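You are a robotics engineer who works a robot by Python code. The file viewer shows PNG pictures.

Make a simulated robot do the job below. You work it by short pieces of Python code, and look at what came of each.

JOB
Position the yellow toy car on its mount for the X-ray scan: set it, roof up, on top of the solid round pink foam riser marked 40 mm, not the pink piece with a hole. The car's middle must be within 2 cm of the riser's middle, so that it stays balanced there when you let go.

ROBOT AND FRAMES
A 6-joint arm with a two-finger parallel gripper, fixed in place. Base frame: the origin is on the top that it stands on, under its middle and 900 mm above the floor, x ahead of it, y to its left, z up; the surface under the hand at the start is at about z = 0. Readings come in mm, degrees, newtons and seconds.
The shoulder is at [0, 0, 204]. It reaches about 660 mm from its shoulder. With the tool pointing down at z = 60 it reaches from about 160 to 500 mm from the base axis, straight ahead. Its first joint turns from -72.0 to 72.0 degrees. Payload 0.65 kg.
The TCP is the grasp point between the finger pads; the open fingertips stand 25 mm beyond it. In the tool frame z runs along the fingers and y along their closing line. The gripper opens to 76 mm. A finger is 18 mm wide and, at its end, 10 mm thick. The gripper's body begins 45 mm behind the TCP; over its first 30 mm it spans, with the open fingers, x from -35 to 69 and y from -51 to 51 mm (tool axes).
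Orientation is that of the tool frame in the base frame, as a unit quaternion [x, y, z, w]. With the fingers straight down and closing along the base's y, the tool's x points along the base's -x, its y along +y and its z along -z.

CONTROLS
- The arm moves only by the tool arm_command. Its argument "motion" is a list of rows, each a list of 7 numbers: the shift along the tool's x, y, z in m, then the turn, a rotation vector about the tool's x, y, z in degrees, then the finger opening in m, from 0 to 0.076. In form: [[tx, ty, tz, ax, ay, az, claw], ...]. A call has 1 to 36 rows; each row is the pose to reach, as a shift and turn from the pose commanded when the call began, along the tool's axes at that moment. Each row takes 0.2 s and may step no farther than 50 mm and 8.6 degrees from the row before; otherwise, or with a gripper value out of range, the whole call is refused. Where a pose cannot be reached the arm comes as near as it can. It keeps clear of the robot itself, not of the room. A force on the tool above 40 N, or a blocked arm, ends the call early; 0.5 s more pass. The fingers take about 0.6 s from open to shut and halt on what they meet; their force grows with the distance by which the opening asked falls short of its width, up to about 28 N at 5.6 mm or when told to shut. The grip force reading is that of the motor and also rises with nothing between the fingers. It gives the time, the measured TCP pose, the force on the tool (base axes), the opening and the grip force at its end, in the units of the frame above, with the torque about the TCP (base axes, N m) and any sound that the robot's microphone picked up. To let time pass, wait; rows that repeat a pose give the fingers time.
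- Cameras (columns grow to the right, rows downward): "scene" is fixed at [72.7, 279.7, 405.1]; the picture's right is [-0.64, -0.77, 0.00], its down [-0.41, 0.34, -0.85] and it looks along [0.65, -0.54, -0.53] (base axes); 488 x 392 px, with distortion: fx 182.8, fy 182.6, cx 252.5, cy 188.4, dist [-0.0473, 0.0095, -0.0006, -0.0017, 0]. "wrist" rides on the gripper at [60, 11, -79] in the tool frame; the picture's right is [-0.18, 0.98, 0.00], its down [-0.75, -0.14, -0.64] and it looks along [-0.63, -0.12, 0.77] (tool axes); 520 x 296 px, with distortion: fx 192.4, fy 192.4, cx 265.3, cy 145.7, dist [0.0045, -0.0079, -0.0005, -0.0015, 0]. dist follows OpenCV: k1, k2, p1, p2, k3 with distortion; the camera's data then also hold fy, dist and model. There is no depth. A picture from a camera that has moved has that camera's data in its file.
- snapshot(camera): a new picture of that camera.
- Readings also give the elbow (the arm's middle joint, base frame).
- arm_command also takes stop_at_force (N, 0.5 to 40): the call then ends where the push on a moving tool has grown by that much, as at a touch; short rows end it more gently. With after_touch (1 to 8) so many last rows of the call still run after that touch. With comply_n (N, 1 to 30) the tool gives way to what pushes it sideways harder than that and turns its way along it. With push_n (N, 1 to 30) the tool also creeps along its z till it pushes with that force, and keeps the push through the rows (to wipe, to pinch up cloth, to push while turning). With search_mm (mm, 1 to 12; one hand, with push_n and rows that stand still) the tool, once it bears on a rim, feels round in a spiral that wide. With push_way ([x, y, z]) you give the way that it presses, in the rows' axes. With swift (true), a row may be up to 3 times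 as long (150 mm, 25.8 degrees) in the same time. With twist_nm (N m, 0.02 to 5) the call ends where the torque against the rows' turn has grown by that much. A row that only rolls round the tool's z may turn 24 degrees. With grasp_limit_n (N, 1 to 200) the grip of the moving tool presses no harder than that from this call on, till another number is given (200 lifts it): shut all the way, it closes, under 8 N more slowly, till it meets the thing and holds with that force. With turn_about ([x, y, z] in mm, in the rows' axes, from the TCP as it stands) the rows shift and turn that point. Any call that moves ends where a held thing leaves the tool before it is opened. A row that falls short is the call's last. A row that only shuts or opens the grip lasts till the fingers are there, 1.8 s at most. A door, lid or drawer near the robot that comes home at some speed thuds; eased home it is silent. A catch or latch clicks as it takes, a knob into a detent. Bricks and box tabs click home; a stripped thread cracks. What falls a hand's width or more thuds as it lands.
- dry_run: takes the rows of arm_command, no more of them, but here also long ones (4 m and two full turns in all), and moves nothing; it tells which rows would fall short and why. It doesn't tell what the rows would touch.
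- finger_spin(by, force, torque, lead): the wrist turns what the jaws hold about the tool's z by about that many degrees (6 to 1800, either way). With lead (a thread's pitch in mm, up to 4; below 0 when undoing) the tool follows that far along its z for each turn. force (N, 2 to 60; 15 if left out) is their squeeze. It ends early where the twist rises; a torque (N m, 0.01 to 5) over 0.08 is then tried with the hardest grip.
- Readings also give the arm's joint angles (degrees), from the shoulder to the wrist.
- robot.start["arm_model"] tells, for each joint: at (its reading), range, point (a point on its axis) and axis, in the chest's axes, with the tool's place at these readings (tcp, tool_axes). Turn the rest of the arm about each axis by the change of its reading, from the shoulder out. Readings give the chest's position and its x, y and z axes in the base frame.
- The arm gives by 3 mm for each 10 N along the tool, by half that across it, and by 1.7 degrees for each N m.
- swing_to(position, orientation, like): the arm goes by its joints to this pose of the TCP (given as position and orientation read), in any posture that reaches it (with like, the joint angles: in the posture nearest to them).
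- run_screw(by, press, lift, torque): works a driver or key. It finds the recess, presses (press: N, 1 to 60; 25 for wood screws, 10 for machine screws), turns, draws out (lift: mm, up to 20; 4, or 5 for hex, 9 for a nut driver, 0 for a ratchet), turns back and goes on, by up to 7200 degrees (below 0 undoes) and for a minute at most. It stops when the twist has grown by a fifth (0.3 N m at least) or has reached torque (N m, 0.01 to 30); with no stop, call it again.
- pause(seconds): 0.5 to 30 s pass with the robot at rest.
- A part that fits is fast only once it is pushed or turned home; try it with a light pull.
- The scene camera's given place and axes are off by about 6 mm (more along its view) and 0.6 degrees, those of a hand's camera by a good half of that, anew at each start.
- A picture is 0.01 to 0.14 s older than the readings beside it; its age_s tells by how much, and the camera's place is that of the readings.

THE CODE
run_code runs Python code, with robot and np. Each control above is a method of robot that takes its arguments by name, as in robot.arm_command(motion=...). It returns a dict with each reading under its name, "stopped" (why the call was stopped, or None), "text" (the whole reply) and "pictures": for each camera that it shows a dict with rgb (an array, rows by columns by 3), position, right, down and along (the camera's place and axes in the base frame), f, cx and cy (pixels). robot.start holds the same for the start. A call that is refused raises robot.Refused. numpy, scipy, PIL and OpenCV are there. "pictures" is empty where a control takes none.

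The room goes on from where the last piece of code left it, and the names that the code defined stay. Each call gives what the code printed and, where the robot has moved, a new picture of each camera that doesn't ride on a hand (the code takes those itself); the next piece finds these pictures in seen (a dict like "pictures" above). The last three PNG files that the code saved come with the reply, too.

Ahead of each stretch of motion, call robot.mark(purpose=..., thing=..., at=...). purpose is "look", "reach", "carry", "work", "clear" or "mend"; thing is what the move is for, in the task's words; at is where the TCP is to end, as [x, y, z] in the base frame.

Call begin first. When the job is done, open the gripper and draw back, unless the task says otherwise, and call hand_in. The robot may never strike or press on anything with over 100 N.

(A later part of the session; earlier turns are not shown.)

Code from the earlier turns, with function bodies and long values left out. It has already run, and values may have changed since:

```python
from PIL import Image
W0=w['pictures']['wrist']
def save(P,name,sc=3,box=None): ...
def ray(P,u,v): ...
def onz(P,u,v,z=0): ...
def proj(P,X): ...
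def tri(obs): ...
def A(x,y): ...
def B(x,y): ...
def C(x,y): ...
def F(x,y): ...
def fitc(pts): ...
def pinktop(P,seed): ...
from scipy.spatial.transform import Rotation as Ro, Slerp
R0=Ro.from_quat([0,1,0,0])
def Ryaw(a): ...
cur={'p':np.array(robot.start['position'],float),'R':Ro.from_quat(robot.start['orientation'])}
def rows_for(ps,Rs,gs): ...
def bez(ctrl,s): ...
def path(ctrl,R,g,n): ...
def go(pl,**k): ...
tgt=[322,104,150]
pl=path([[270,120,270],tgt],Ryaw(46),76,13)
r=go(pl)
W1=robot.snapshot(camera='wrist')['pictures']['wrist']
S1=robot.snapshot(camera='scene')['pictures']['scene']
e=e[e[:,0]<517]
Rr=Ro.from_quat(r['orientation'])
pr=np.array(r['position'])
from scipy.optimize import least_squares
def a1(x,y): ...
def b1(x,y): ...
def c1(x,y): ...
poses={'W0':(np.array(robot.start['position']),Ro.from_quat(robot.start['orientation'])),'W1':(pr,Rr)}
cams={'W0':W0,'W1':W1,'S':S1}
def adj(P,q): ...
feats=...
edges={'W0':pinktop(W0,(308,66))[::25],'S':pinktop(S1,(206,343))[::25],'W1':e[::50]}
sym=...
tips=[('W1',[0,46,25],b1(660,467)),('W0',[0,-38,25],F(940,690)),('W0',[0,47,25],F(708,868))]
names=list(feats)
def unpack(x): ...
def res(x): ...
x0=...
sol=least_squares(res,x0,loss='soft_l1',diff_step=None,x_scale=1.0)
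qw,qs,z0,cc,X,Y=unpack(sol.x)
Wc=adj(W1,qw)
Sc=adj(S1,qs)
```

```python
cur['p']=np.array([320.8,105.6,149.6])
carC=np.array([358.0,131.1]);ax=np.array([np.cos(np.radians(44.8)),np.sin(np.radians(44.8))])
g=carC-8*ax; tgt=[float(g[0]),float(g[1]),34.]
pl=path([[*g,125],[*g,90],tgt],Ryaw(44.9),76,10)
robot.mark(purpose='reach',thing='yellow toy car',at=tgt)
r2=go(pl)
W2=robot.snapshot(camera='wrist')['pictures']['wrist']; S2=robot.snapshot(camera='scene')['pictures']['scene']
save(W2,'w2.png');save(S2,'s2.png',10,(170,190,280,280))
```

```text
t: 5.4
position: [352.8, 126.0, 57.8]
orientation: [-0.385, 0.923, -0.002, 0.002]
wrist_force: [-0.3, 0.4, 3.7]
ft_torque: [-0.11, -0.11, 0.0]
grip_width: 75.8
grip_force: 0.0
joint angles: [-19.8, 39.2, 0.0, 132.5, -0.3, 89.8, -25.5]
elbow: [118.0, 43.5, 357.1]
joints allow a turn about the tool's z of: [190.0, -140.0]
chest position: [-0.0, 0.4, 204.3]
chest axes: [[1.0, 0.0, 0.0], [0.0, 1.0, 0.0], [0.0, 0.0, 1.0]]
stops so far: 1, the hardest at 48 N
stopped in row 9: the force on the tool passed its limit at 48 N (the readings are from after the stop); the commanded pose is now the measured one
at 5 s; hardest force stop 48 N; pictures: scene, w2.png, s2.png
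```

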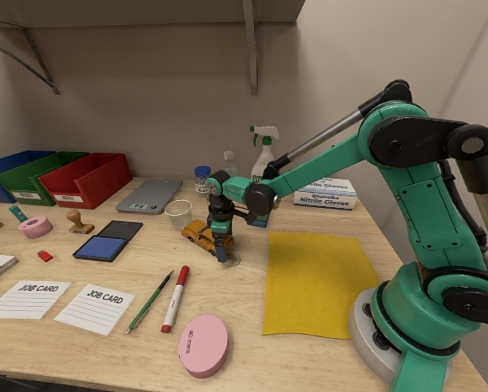

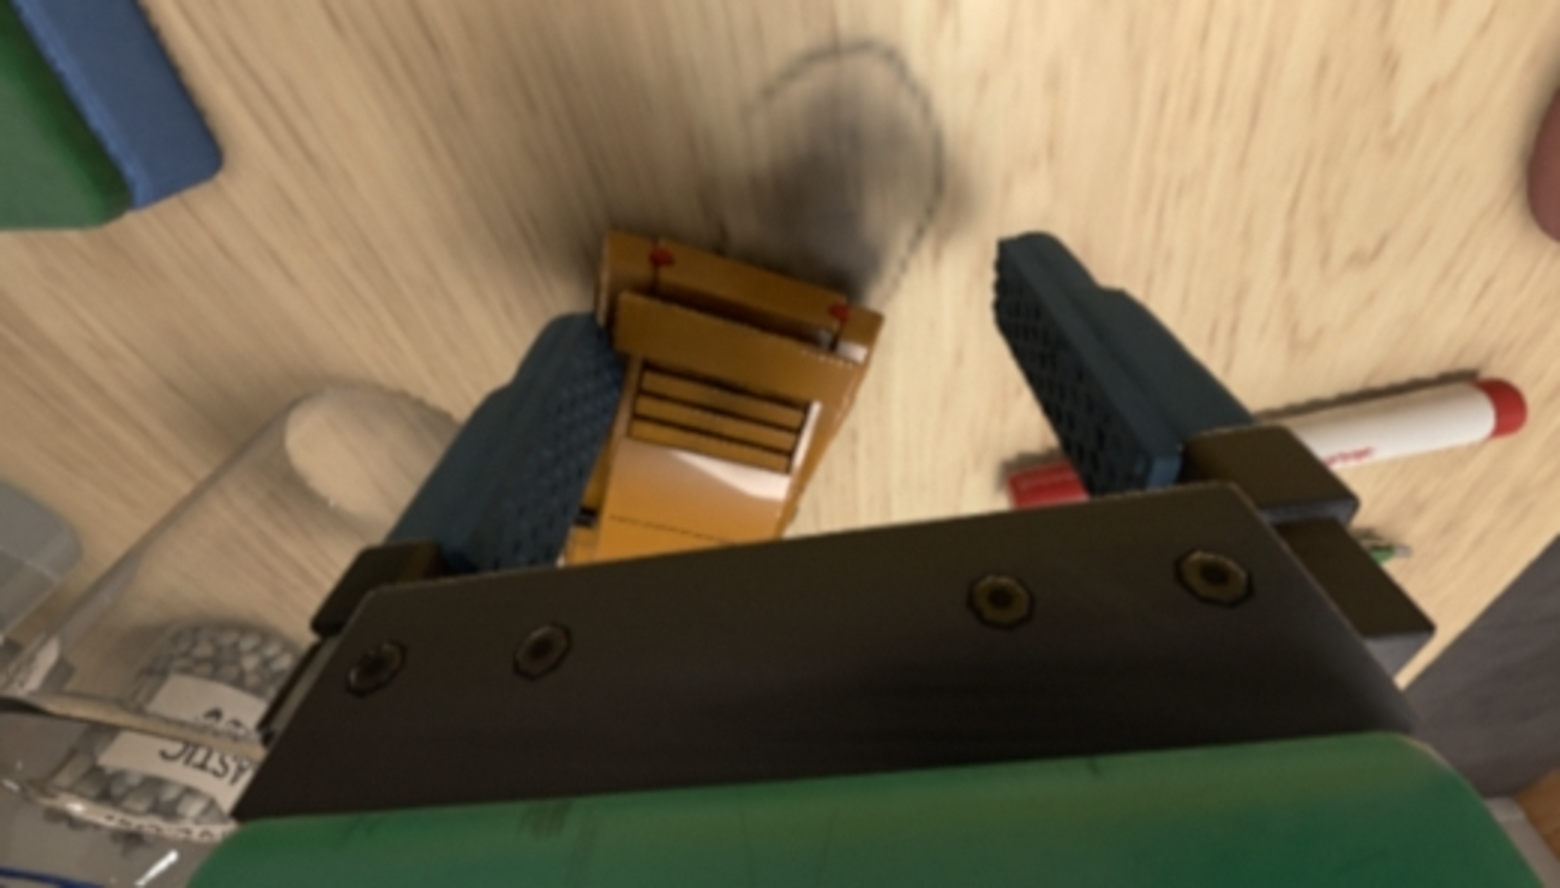

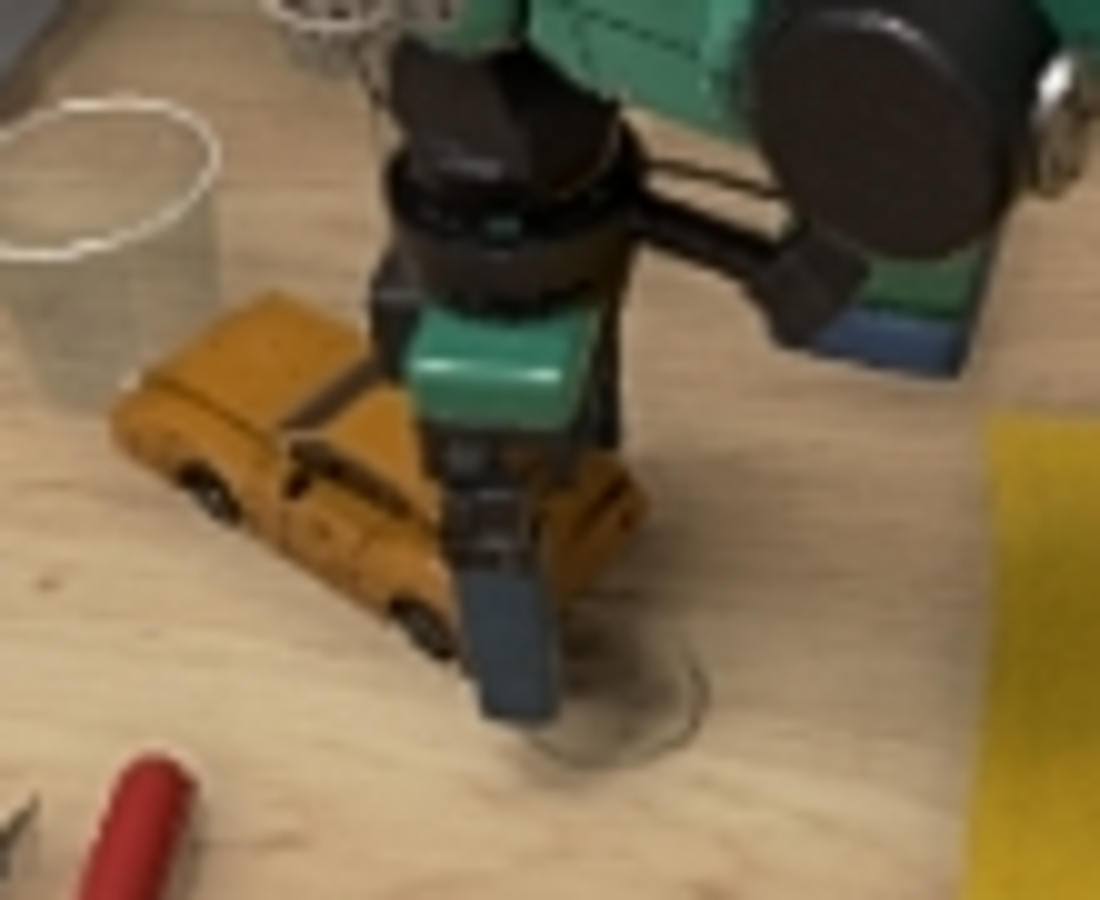

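```python
def s2(x,y): return (170+x/10-.5,190+y/10-.5)
W2c=adj(W2,qw)
h1,h2=onz(Sc,*s2(210,492),10),onz(Sc,*s2(425,628),10);print(h1,h2,np.linalg.norm(h1-h2))
print('tail light L',tri([(W2c,*F(662,257)),(Sc,*s2(632,520))]))
for z in (20,25,30,35):
    a,b=onz(W2c,*F(608,234),z),onz(W2c,*F(883,315),z);print(z,a,b,np.linalg.norm(a-b))
print('mirror',onz(Sc,*s2(297,485),30),onz(W2c,*F(587,517),30))
print('hood',onz(Sc,*s2(145,380),28),onz(Sc,*s2(275,292),28))
p2=np.array(r2['position']);R2=Ro.from_quat(r2['orientation'])
print('tips',p2+R2.apply([0,-38,25]),p2+R2.apply([0,38,25]),(proj(Sc,p2+R2.apply([0,46,25]))+.5-[170,190])*10)
W2b=robot.snapshot(camera='wrist')['pictures']['wrist']; S2b=robot.snapshot(camera='scene')['pictures']['scene']
save(W2b,'a.png',6,(150,0,350,200));save(S2b,'b.png',14,(170,205,255,275))
```

```text
[452.09 179.92  10.  ] [372.84 155.98  10.  ] 82.79570159164388
tail light L (array([361.93,  98.18,  19.99]), [0.8, 0.8])
20 [364.61  87.65  20.  ] [346.91 144.19  20.  ] 59.23717193690393
25 [362.1   87.88  25.  ] [345.18 141.93  25.  ] 56.63726125786083
30 [359.58  88.1   30.  ] [343.44 139.67  30.  ] 54.03735057881778
35 [357.07  88.32  35.  ] [341.71 137.41  35.  ] 51.43743989977468
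mirror [420.41 165.42  30.  ] [434.64 114.07  30.  ]
hood [486.44 180.98  28.  ] [497.52 135.05  28.  ]
tips [379.93  99.21  33.  ] [325.93 152.68  32.6 ] [[516.78 714.3 ]]
at 5 s; pictures: a.png, b.png
```

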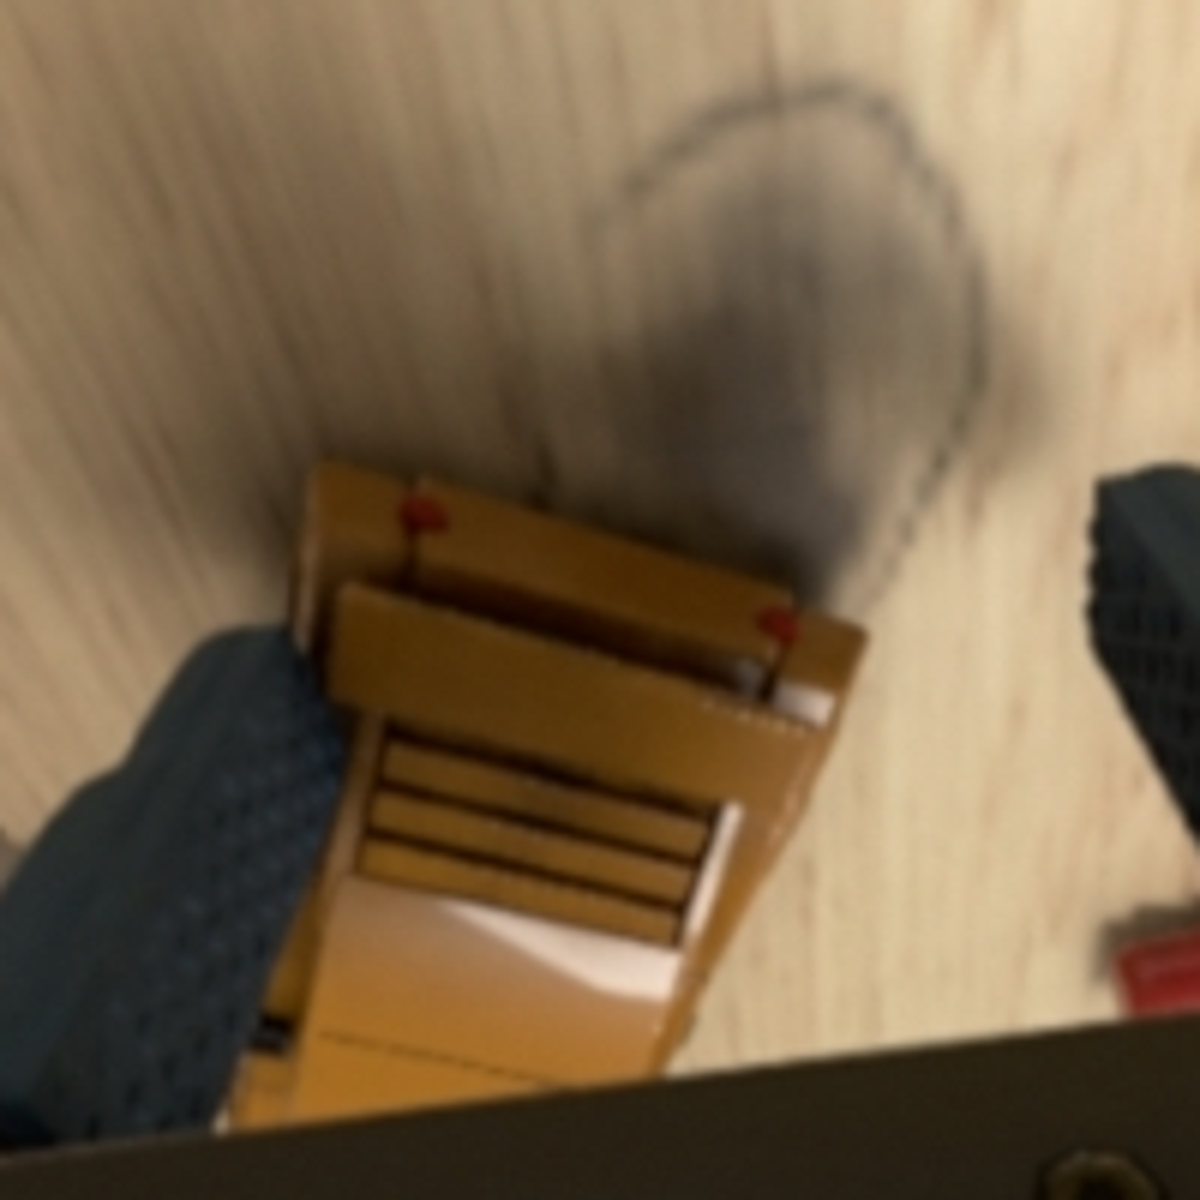

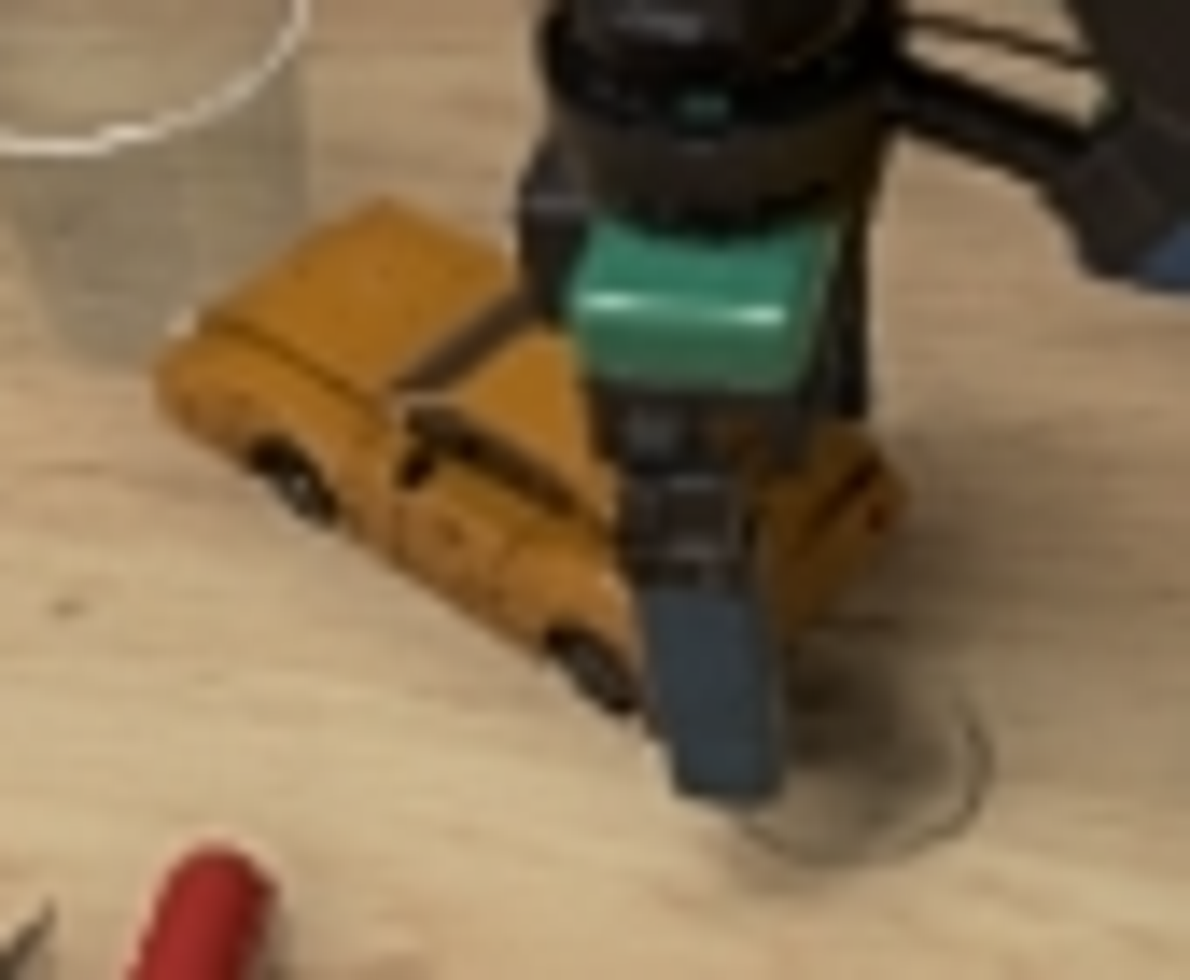

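```python
save(S1,'a.png',14,(160,185,250,240)); save(W1,'b.png',7,(60,90,220,230)); save(W2b,'c.png',7,(0,110,170,280))
```

```text
at 5 s; pictures: a.png, b.png, c.png
```

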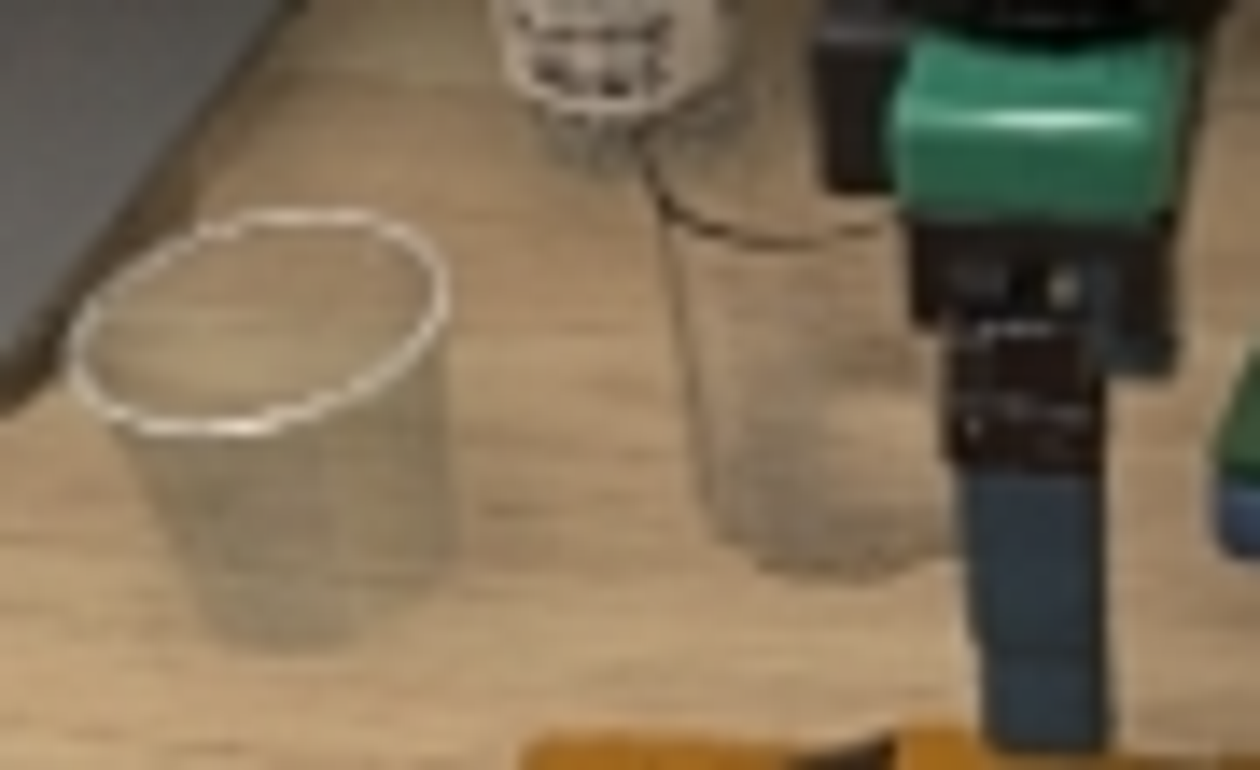

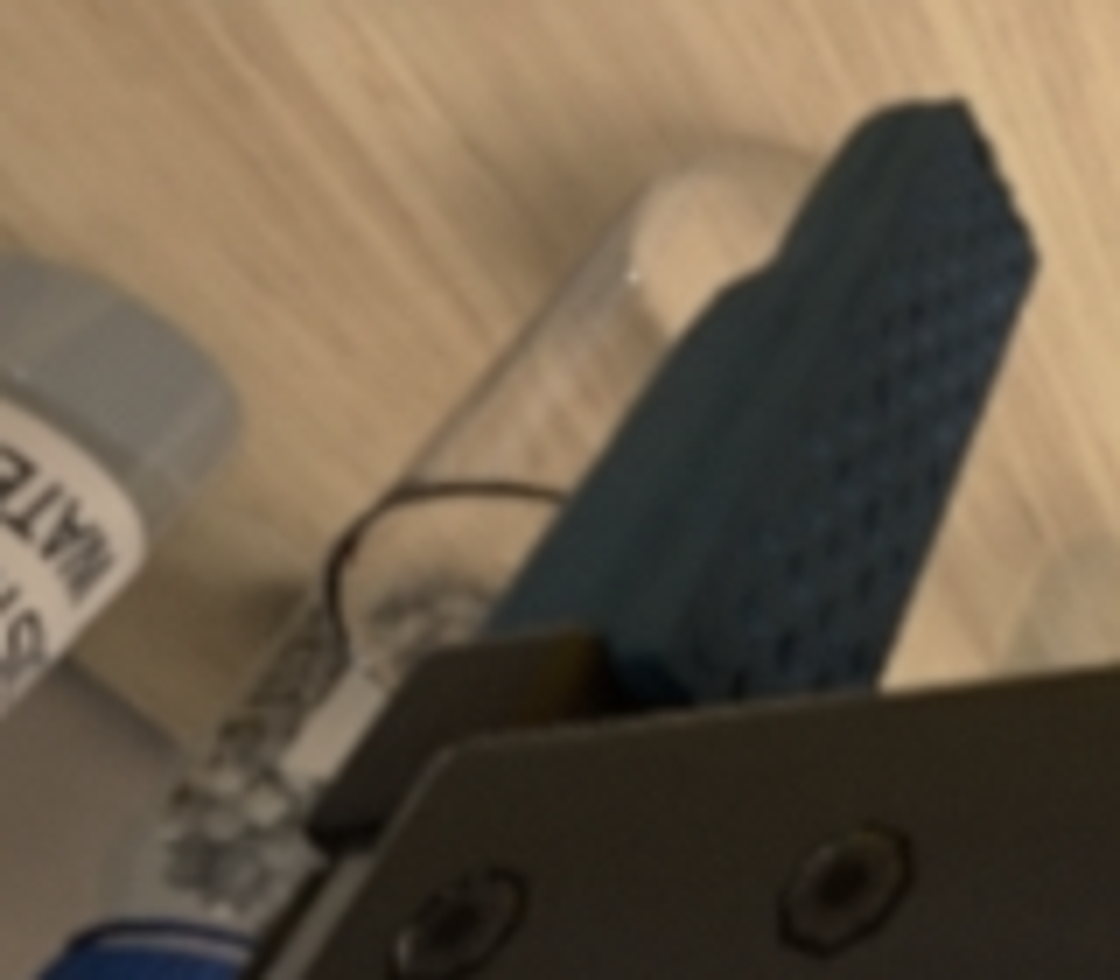

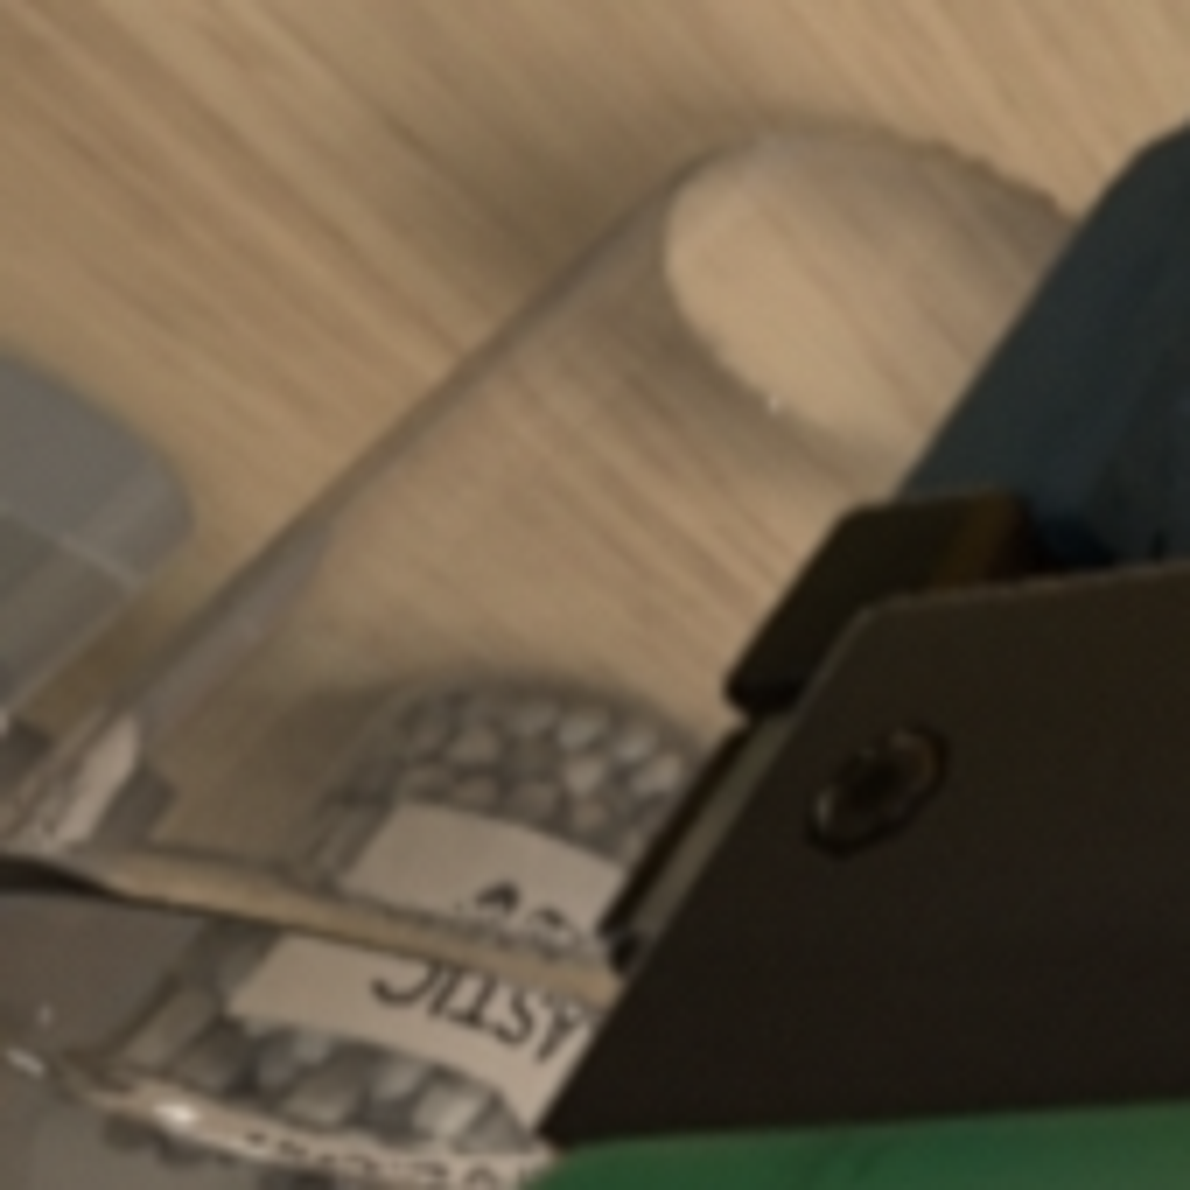

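```python
def ga(x,y): return (160+x/14-.5,185+y/14-.5)
def gb(x,y): return (60+x/7-.5,90+y/7-.5)
def gc(x,y): return (x/7-.5,110+y/7-.5)
for z in (90,100,105,110,115,120,130):
    pts=[onz(Sc,*ga(*p),z) for p in [(643,150),(668,210),(720,237),(790,243),(880,228)]]+[onz(Wc,*gb(*p),z) for p in [(560,497),(470,487),(400,495),(345,545),(330,600),(345,645)]]
    print(z,fitc(pts))
print('glass base',fitc([onz(W2c,*gc(*p),0) for p in [(700,165),(790,128),(900,135),(1000,170),(1065,215)]]+[onz(Sc,*ga(*p),0) for p in [(715,540),(770,572),(850,580),(940,555)]]))
print('cup base',fitc([onz(Sc,*ga(*p),0) for p in [(200,620),(250,648),(330,645),(410,610),(455,560)]]))
for z in (60,70,80): print(z,fitc([onz(Sc,*ga(*p),z) for p in [(75,360),(130,420),(230,428),(350,395),(443,295),(400,228),(310,215),(170,255)]]))
# has the cup moved?
d=np.abs(np.asarray(S2b['rgb'],float)-np.asarray(S1['rgb'],float)).mean(2)
Image.fromarray(np.clip(d*5,0,255).astype(np.uint8)).resize((976,784)).save('d.png')
```

```text
90 (array([488.51,  62.87]), np.float64(35.415535097601676), np.float64(0.7110083566950182))
100 (array([475.06,  67.16]), np.float64(36.038679571109945), np.float64(0.5717626218395885))
105 (array([468.37,  69.26]), np.float64(36.40831046296989), np.float64(0.8381287087090068))
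110 (array([461.69,  71.34]), np.float64(36.81710046986458), np.float64(1.1467411234607103))
115 (array([455.04,  73.39]), np.float64(37.26551366103792), np.float64(1.4524546860805247))
120 (array([448.42,  75.42]), np.float64(37.75414244598015), np.float64(1.7412732105909634))
130 (array([435.27,  79.41]), np.float64(38.85527646630111), np.float64(2.247767145082974))
glass base (array([483.09,  66.  ]), np.float64(34.14999861018139), np.float64(1.6953972796526182))
cup base (array([534.41, 171.11]), np.float64(29.9679843632711), np.float64(0.12913501447210787))
60 (array([545.24, 167.82]), np.float64(37.503280003480626), np.float64(0.7585932707178177))
70 (array([531.56, 170.9 ]), np.float64(36.423051541646444), np.float64(0.7367430740974038))
80 (array([517.87, 173.97]), np.float64(35.34282307980856), np.float64(0.7148928774769777))
at 5 s; pictures: d.png
```

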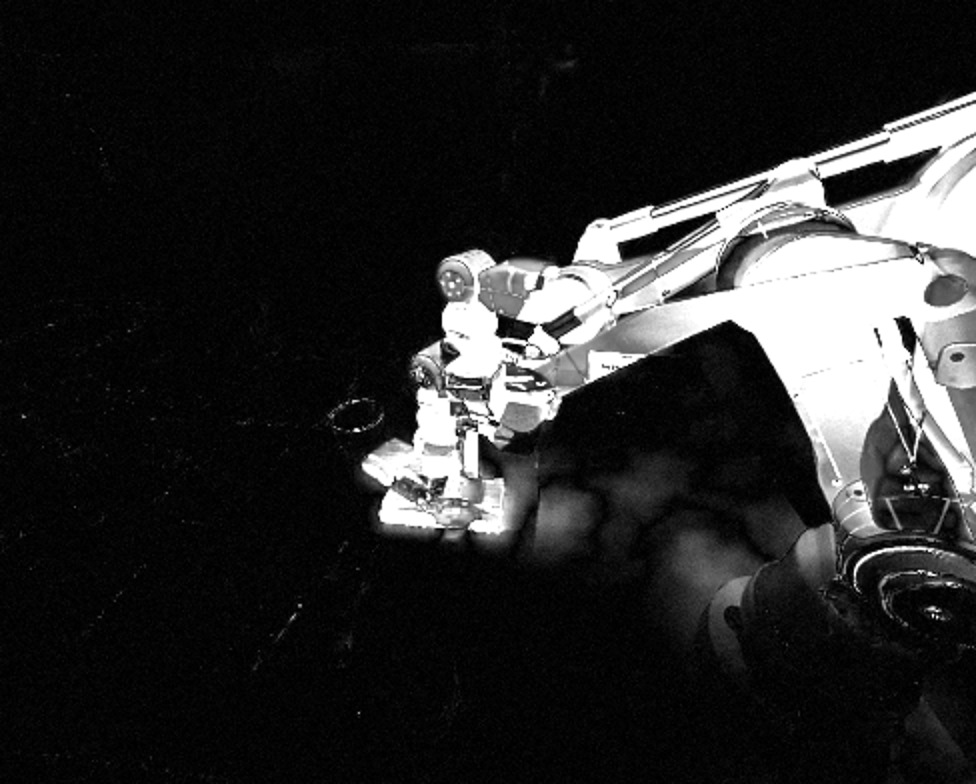

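```python
def axv(a): return np.array([np.cos(np.radians(a)),np.sin(np.radians(a))])
carC=np.array([427.,139.]);g=carC-16*axv(17);tgt=[float(g[0]),float(g[1]),82.]
p=cur['p']
pl=path([[p[0],p[1],100],[p[0]+10,p[1]+1,100],[g[0]-8,g[1]-2,100],tgt],Ryaw(17),76,9)
# no turn until the finger is off the car
sl=Slerp([0,1],Ro.concatenate([cur['R'],Ryaw(17)]))
pl=(pl[0],[sl(x) for x in (0,0,.06,.24,.48,.72,.9,.98,1)],pl[2])
print(np.array(pl[0]));print(robot.dry_run(motion=rows_for(*pl))['text'])
robot.mark(purpose='mend',thing='yellow toy car',at=tgt)
r3=go(pl)
W3=robot.snapshot(camera='wrist')['pictures']['wrist']; S3=robot.snapshot(camera='scene')['pictures']['scene']
save(W3,'w3.png');save(S3,'s3.png',10,(150,180,270,280))
```

```text
[[352.86 126.01  62.66]
 [353.74 126.1   74.34]
 [357.53 126.54  86.58]
 [366.47 127.64  94.47]
 [380.31 129.45  96.64]
 [395.02 131.51  94.14]
 [405.65 133.16  89.05]
 [410.56 134.06  84.07]
 [411.7  134.32  82.  ]]
every row is in reach
t: 7.4
position: [413.2, 134.0, 81.5]
orientation: [-0.149, 0.989, 0.0, 0.0]
wrist_force: [-0.5, 0.5, 0.2]
ft_torque: [0.0, 0.0, -0.01]
grip_width: 75.8
grip_force: 0.1
joint angles: [-17.9, 49.8, 0.0, 115.3, 0.0, 90.1, 0.8]
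elbow: [145.9, 46.6, 330.9]
joints allow a turn about the tool's z of: [170.0, -170.0]
chest position: [-0.0, 0.4, 204.3]
chest axes: [[1.0, 0.0, 0.0], [0.0, 1.0, 0.0], [0.0, 0.0, 1.0]]
stops so far: 1, the hardest at 48 N
at 7 s; pictures: scene, w3.png, s3.png
```

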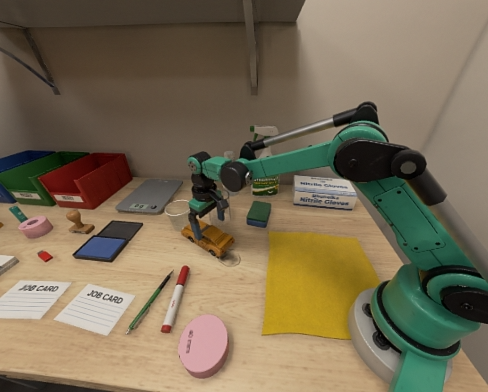

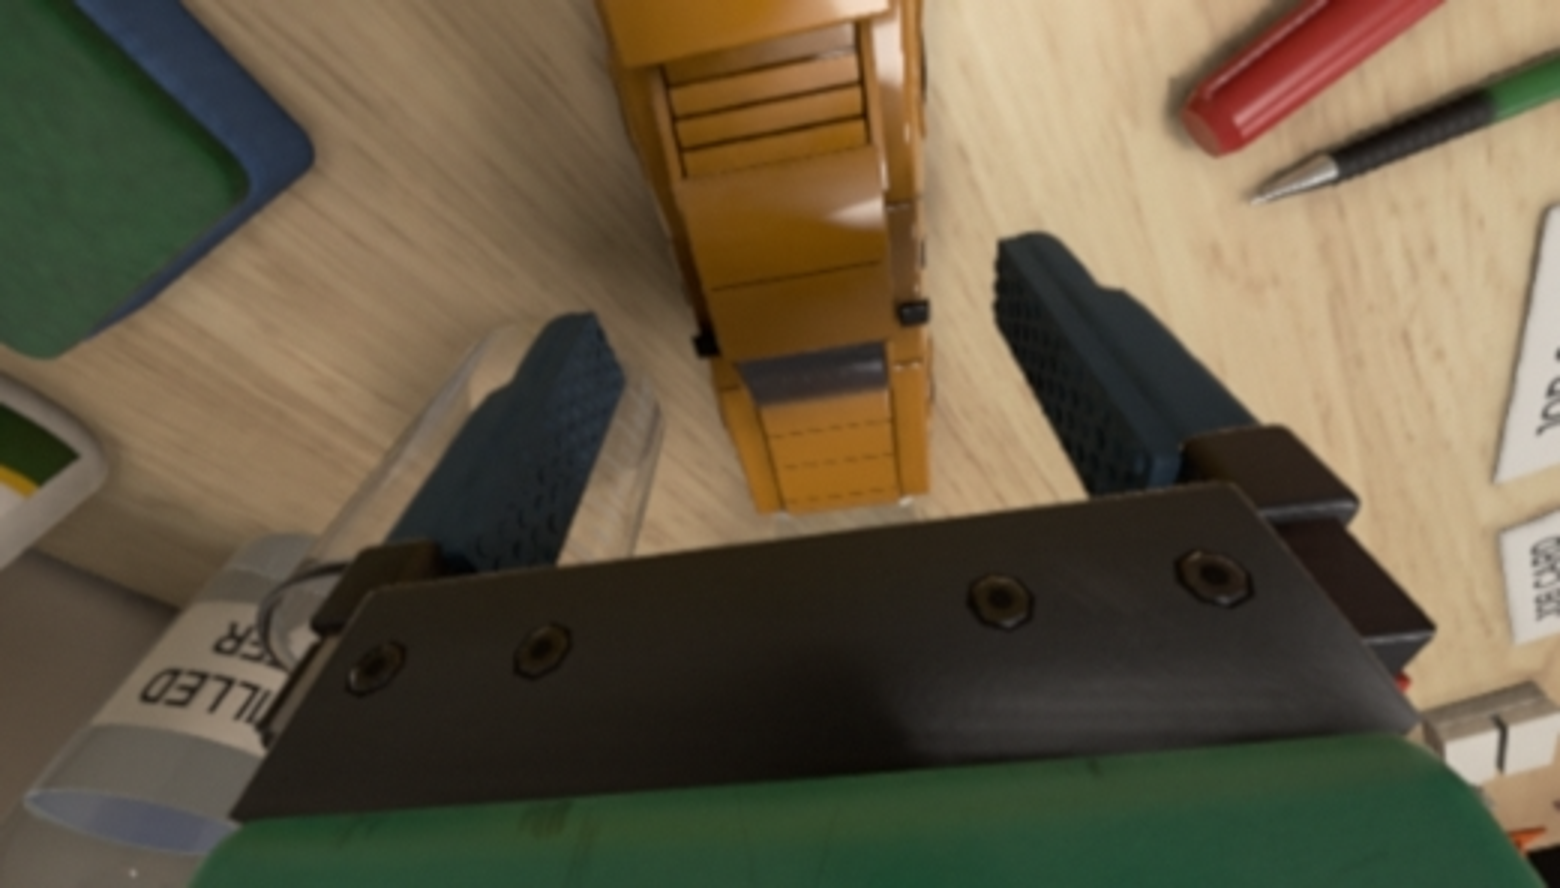

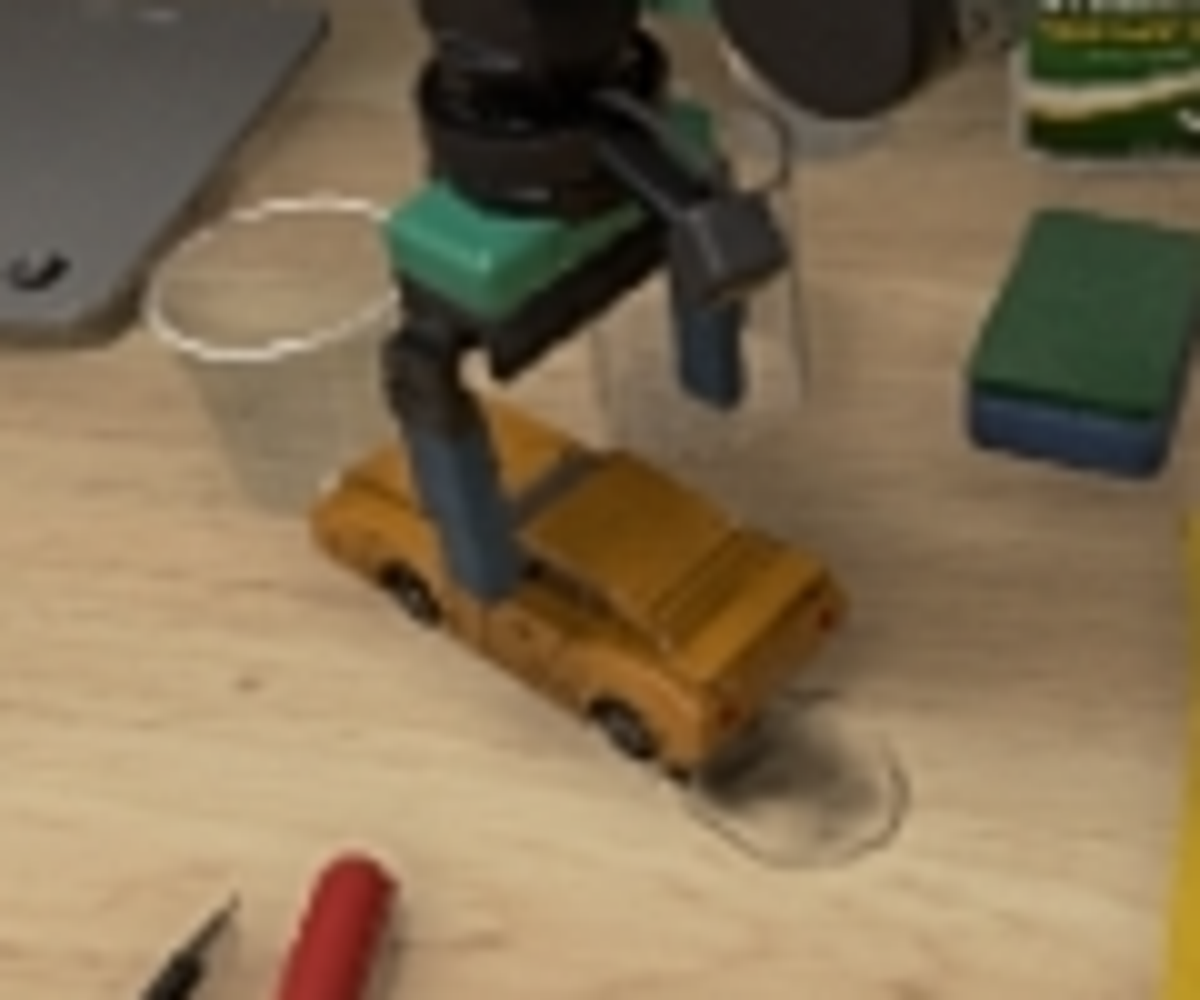

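```python
W3c=adj(W3,qw);p3=np.array(r3['position']);R3=Ro.from_quat(r3['orientation'])
for n,l,rr,z in [('mirror',(707,343),(913,311),30),('front',(757,513),(929,492),23),('wsT',(735,364),(884,343),43),('door2',(716,388),(930,364),21),('rear fender',(614,60),(925,20),21),('louvre',(682,178),(868,143),41)]:
    a,b=onz(W3c,*F(*l),z),onz(W3c,*F(*rr),z)
    print(n,(a+b)/2,R3.inv().apply(a-p3),R3.inv().apply(b-p3))
print('pen tip',onz(W3c,*F(1250,203),4))
```

```text
mirror [428.62 138.01  30.  ] [-15.58 -26.89  51.5 ] [-16.26  25.46  51.5 ]
front [497.86 158.81  23.  ] [-87.7  -30.68  58.5 ] [-88.71  28.22  58.5 ]
wsT [428.27 137.71  43.  ] [-15.07 -18.47  38.5 ] [-15.92  16.68  38.5 ]
door2 [448.8  144.76  21.  ] [-35.53 -30.96  60.5 ] [-38.86  30.55  60.5 ]
rear fender [371.38 122.63  21.  ] [ 45.61 -29.37  60.5 ] [41.02 32.29 60.5 ]
louvre [388.04 125.78  41.  ] [ 26.64 -18.41  40.5 ] [26.29 17.51 40.5 ]
pen tip [393.28 251.88   4.  ]
at 7 s; pictures: none, as the robot has not moved
```

```python
carC=np.array([426.4,137.4]);tgt=[415.7,134.5,34.5]
n=10;ps=[cur['p']+(np.array(tgt)-cur['p'])*(i+1)/n for i in range(n)]
robot.mark(purpose='reach',thing='yellow toy car',at=tgt)
r4=go((ps,[Ryaw(16.8)]*n,[76]*n),stop_at_force=5)
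W4=robot.snapshot(camera='wrist')['pictures']['wrist']; S4=robot.snapshot(camera='scene')['pictures']['scene']
save(W4,'w4.png');save(S4,'s4.png',10,(150,180,270,280))
```

```text
t: 9.8
position: [416.8, 135.0, 34.2]
orientation: [-0.146, 0.989, -0.001, -0.001]
wrist_force: [-0.6, -0.7, -0.3]
ft_torque: [0.04, -0.01, -0.02]
grip_width: 75.8
grip_force: 0.0
joint angles: [-17.9, 58.1, 0.0, 123.0, 0.0, 90.1, 1.2]
elbow: [164.5, 48.6, 311.7]
joints allow a turn about the tool's z of: [170.0, -170.0]
chest position: [-0.0, 0.4, 204.3]
chest axes: [[1.0, 0.0, 0.0], [0.0, 1.0, 0.0], [0.0, 0.0, 1.0]]
stops so far: 1, the hardest at 48 N
at 10 s; pictures: scene, w4.png, s4.png
```

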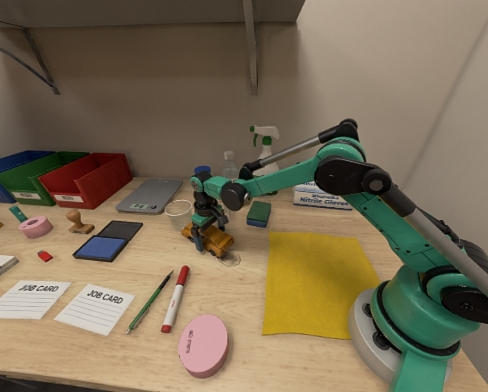

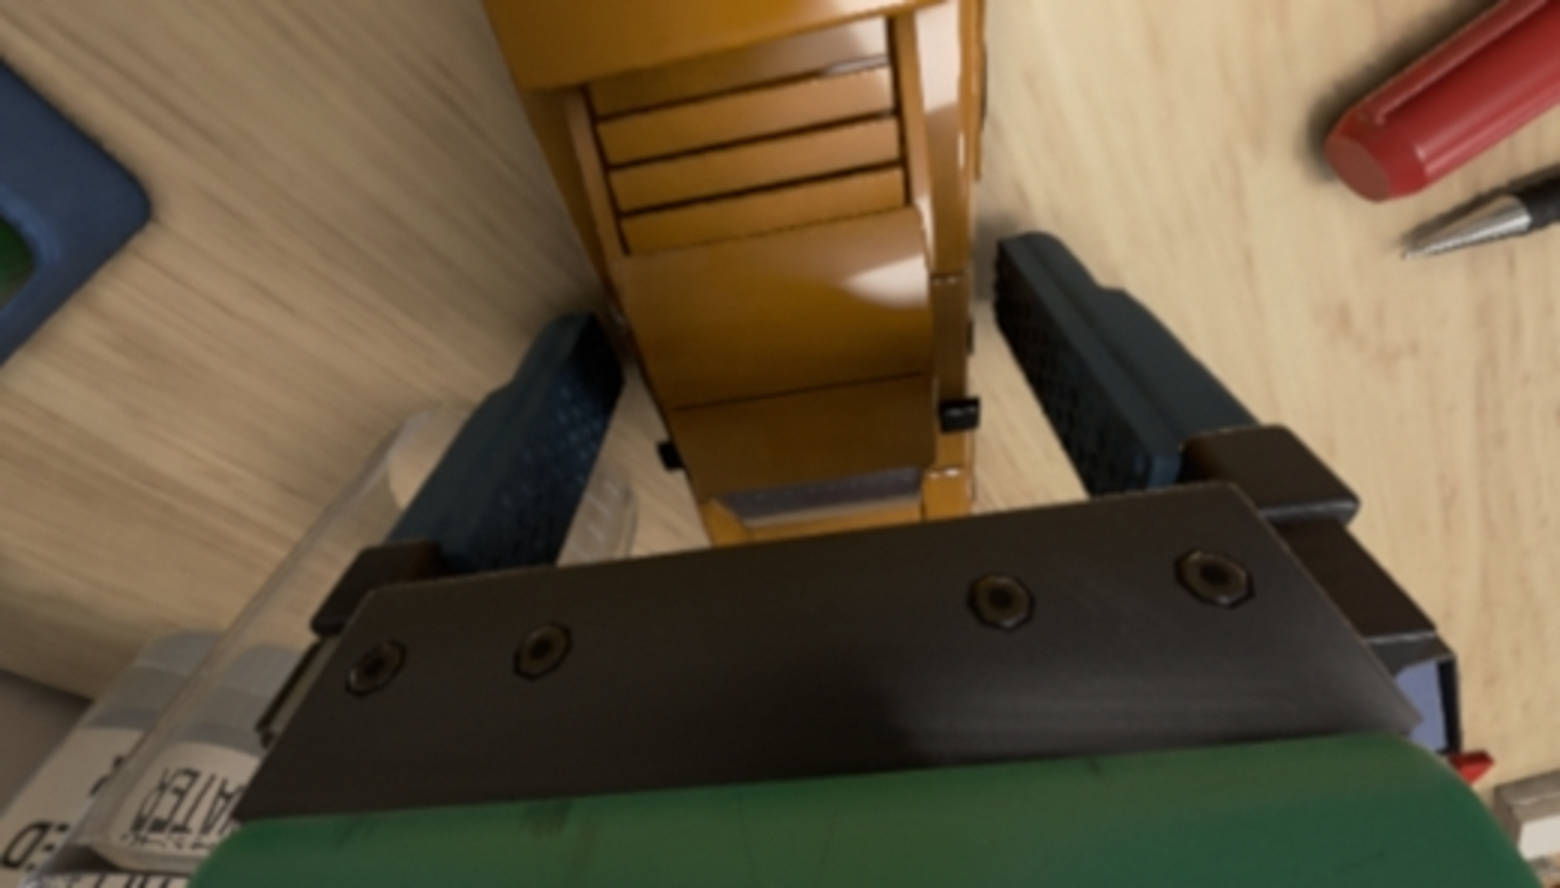

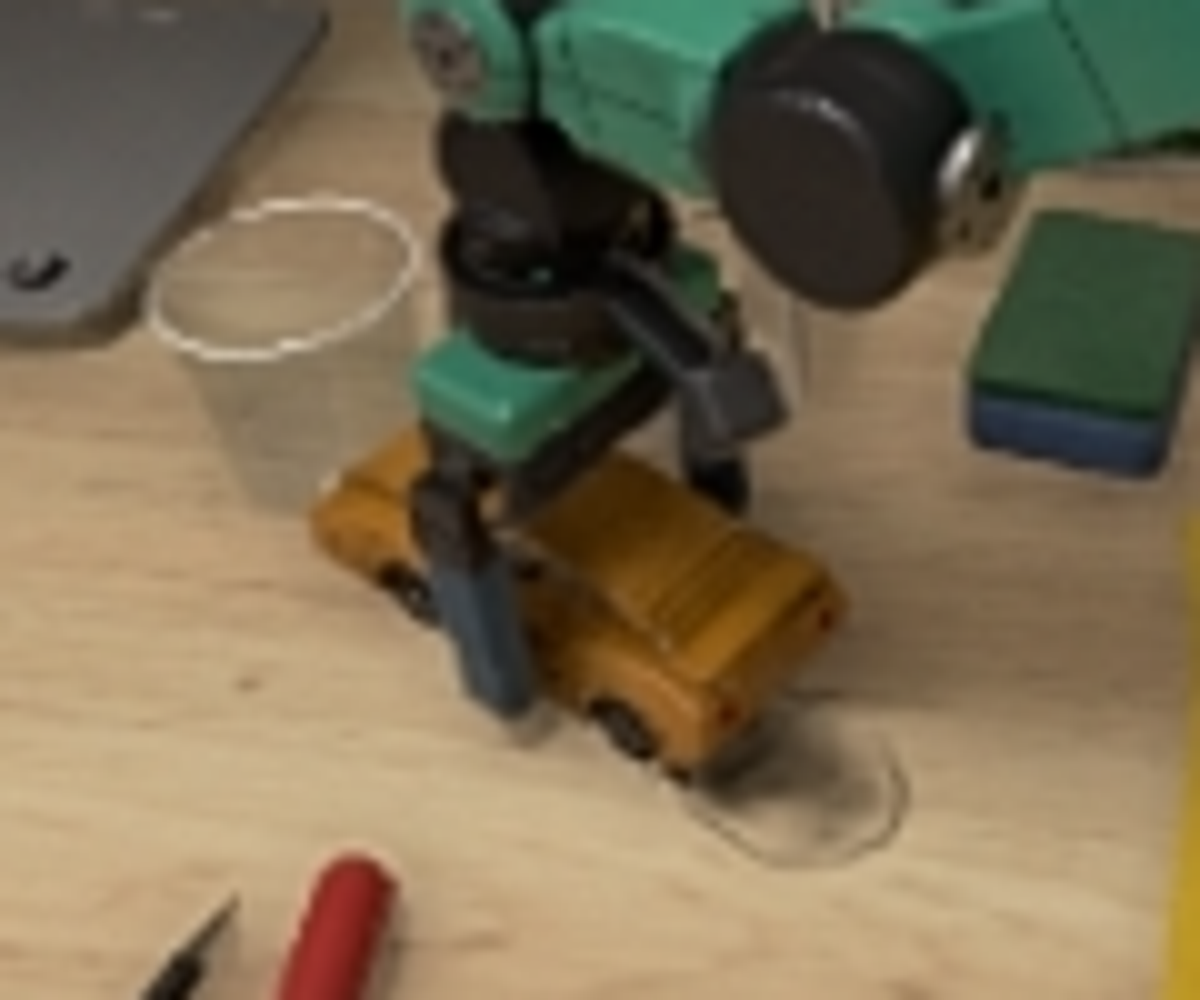

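```python
r5=go(([cur['p']],[cur['R']],[0]),grasp_limit_n=20)
W5=robot.snapshot(camera='wrist')['pictures']['wrist']
save(W5,'w5.png')
```

```text
t: 11.4
position: [416.7, 135.2, 34.2]
orientation: [-0.146, 0.989, -0.001, -0.001]
wrist_force: [-0.1, 1.2, -0.5]
mean force: [0.1, 0.22, 0.09]
ft_torque: [-0.02, -0.05, 0.0]
grip_width: 64.3
grip_force: 16.5
joint angles: [-17.9, 58.1, 0.0, 123.0, 0.0, 90.1, 1.3]
elbow: [160.7, 51.2, 310.9]
joints allow a turn about the tool's z of: [170.0, -170.0]
chest position: [-0.0, 0.4, 204.3]
chest axes: [[1.0, 0.0, 0.0], [0.0, 1.0, 0.0], [0.0, 0.0, 1.0]]
stops so far: 1, the hardest at 48 N
at 11 s; pictures: scene, w5.png
```

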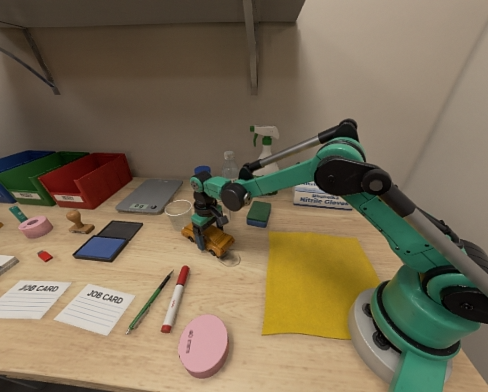

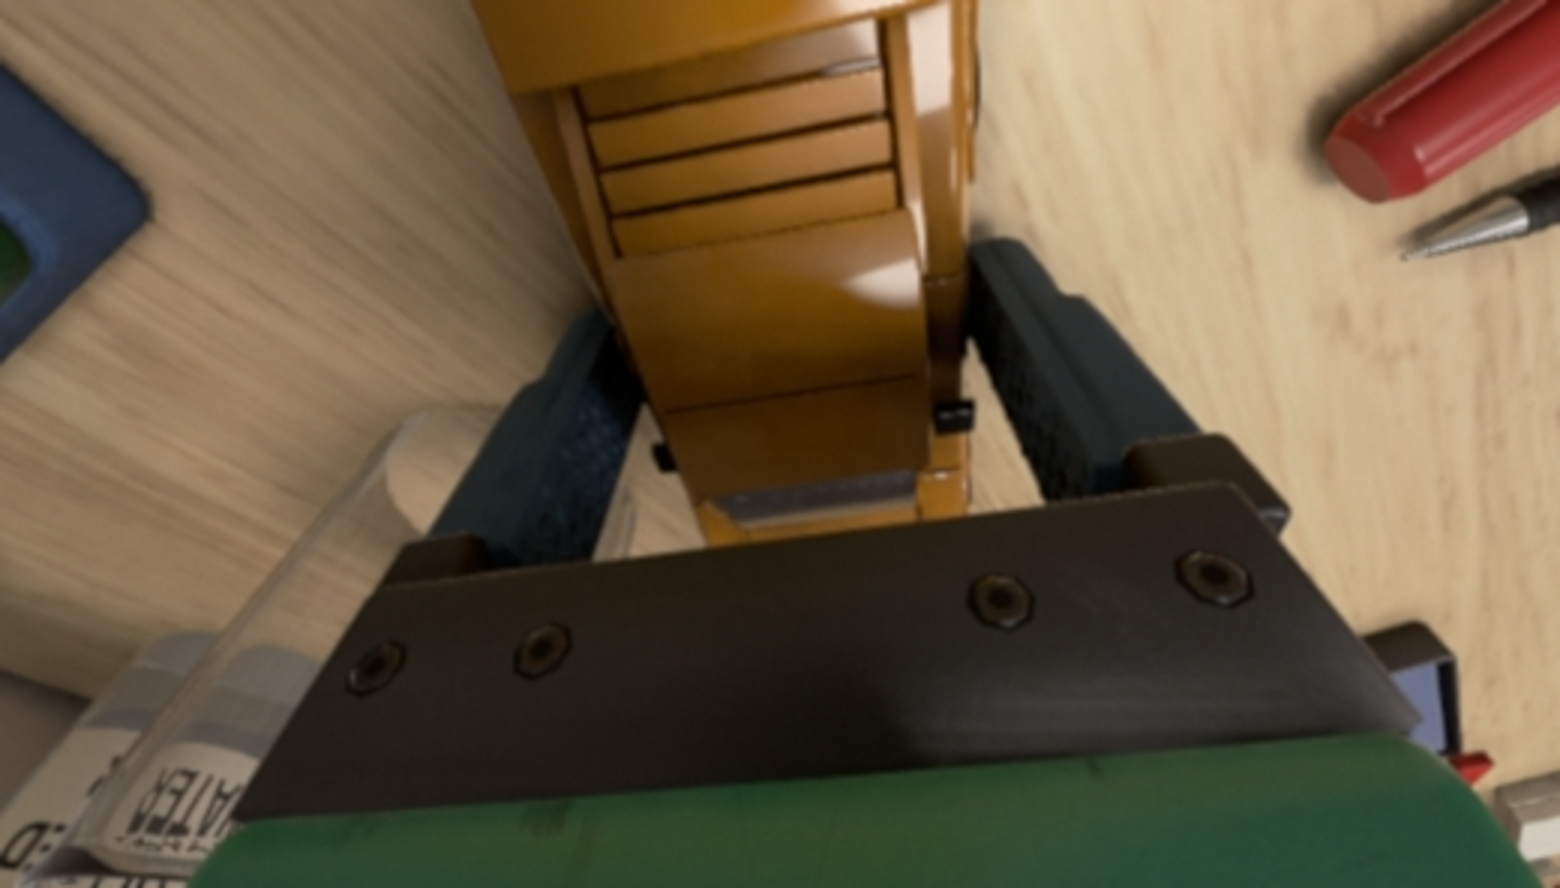

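```python
ris=np.array([205.3,264.4]);g=ris-6*axv(45);tgt=[float(g[0]),float(g[1]),88.]
pl=path([[385,126,135],[300,190,140],[g[0],g[1],140],tgt],Ryaw(45),0,15)
print(np.array(pl[0]));print(robot.dry_run(motion=rows_for(*pl))['text'])
robot.mark(purpose='carry',thing='yellow toy car',at=[tgt[0],tgt[1],73.])
r6=go(pl)
W6=robot.snapshot(camera='wrist')['pictures']['wrist']; S6=robot.snapshot(camera='scene')['pictures']['scene']
save(W6,'w6.png');save(S6,'s6.png',7,(130,250,290,392))
```

```text
[[414.32 134.18  38.82]
 [409.8  133.82  50.84]
 [401.15 134.99  67.97]
 [387.25 139.57  86.86]
 [367.44 149.   104.31]
 [342.08 163.59 117.96]
 [312.81 182.26 126.59]
 [282.45 202.77 129.93]
 [254.33 222.36 128.41]
 [231.39 238.58 122.9 ]
 [215.31 250.01 114.62]
 [206.08 256.58 105.17]
 [202.13 259.4   96.42]
 [201.13 260.11  90.24]
 [201.06 260.16  88.  ]]
every row is in reach
t: 14.8
position: [202.0, 259.2, 88.3]
orientation: [-0.382, 0.924, 0.001, -0.002]
wrist_force: [0.3, -0.8, -1.8]
ft_torque: [-0.02, 0.03, -0.03]
grip_width: 64.3
grip_force: 17.1
joint angles: [-52.1, 23.4, 0.0, 131.8, 0.3, 90.0, 7.1]
elbow: [49.1, 65.1, 388.6]
joints allow a turn about the tool's z of: [160.0, -180.0]
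chest position: [-0.0, 0.4, 204.3]
chest axes: [[1.0, 0.0, 0.0], [0.0, 1.0, 0.0], [0.0, 0.0, 1.0]]
stops so far: 1, the hardest at 48 N
at 15 s; pictures: scene, w6.png, s6.png
```

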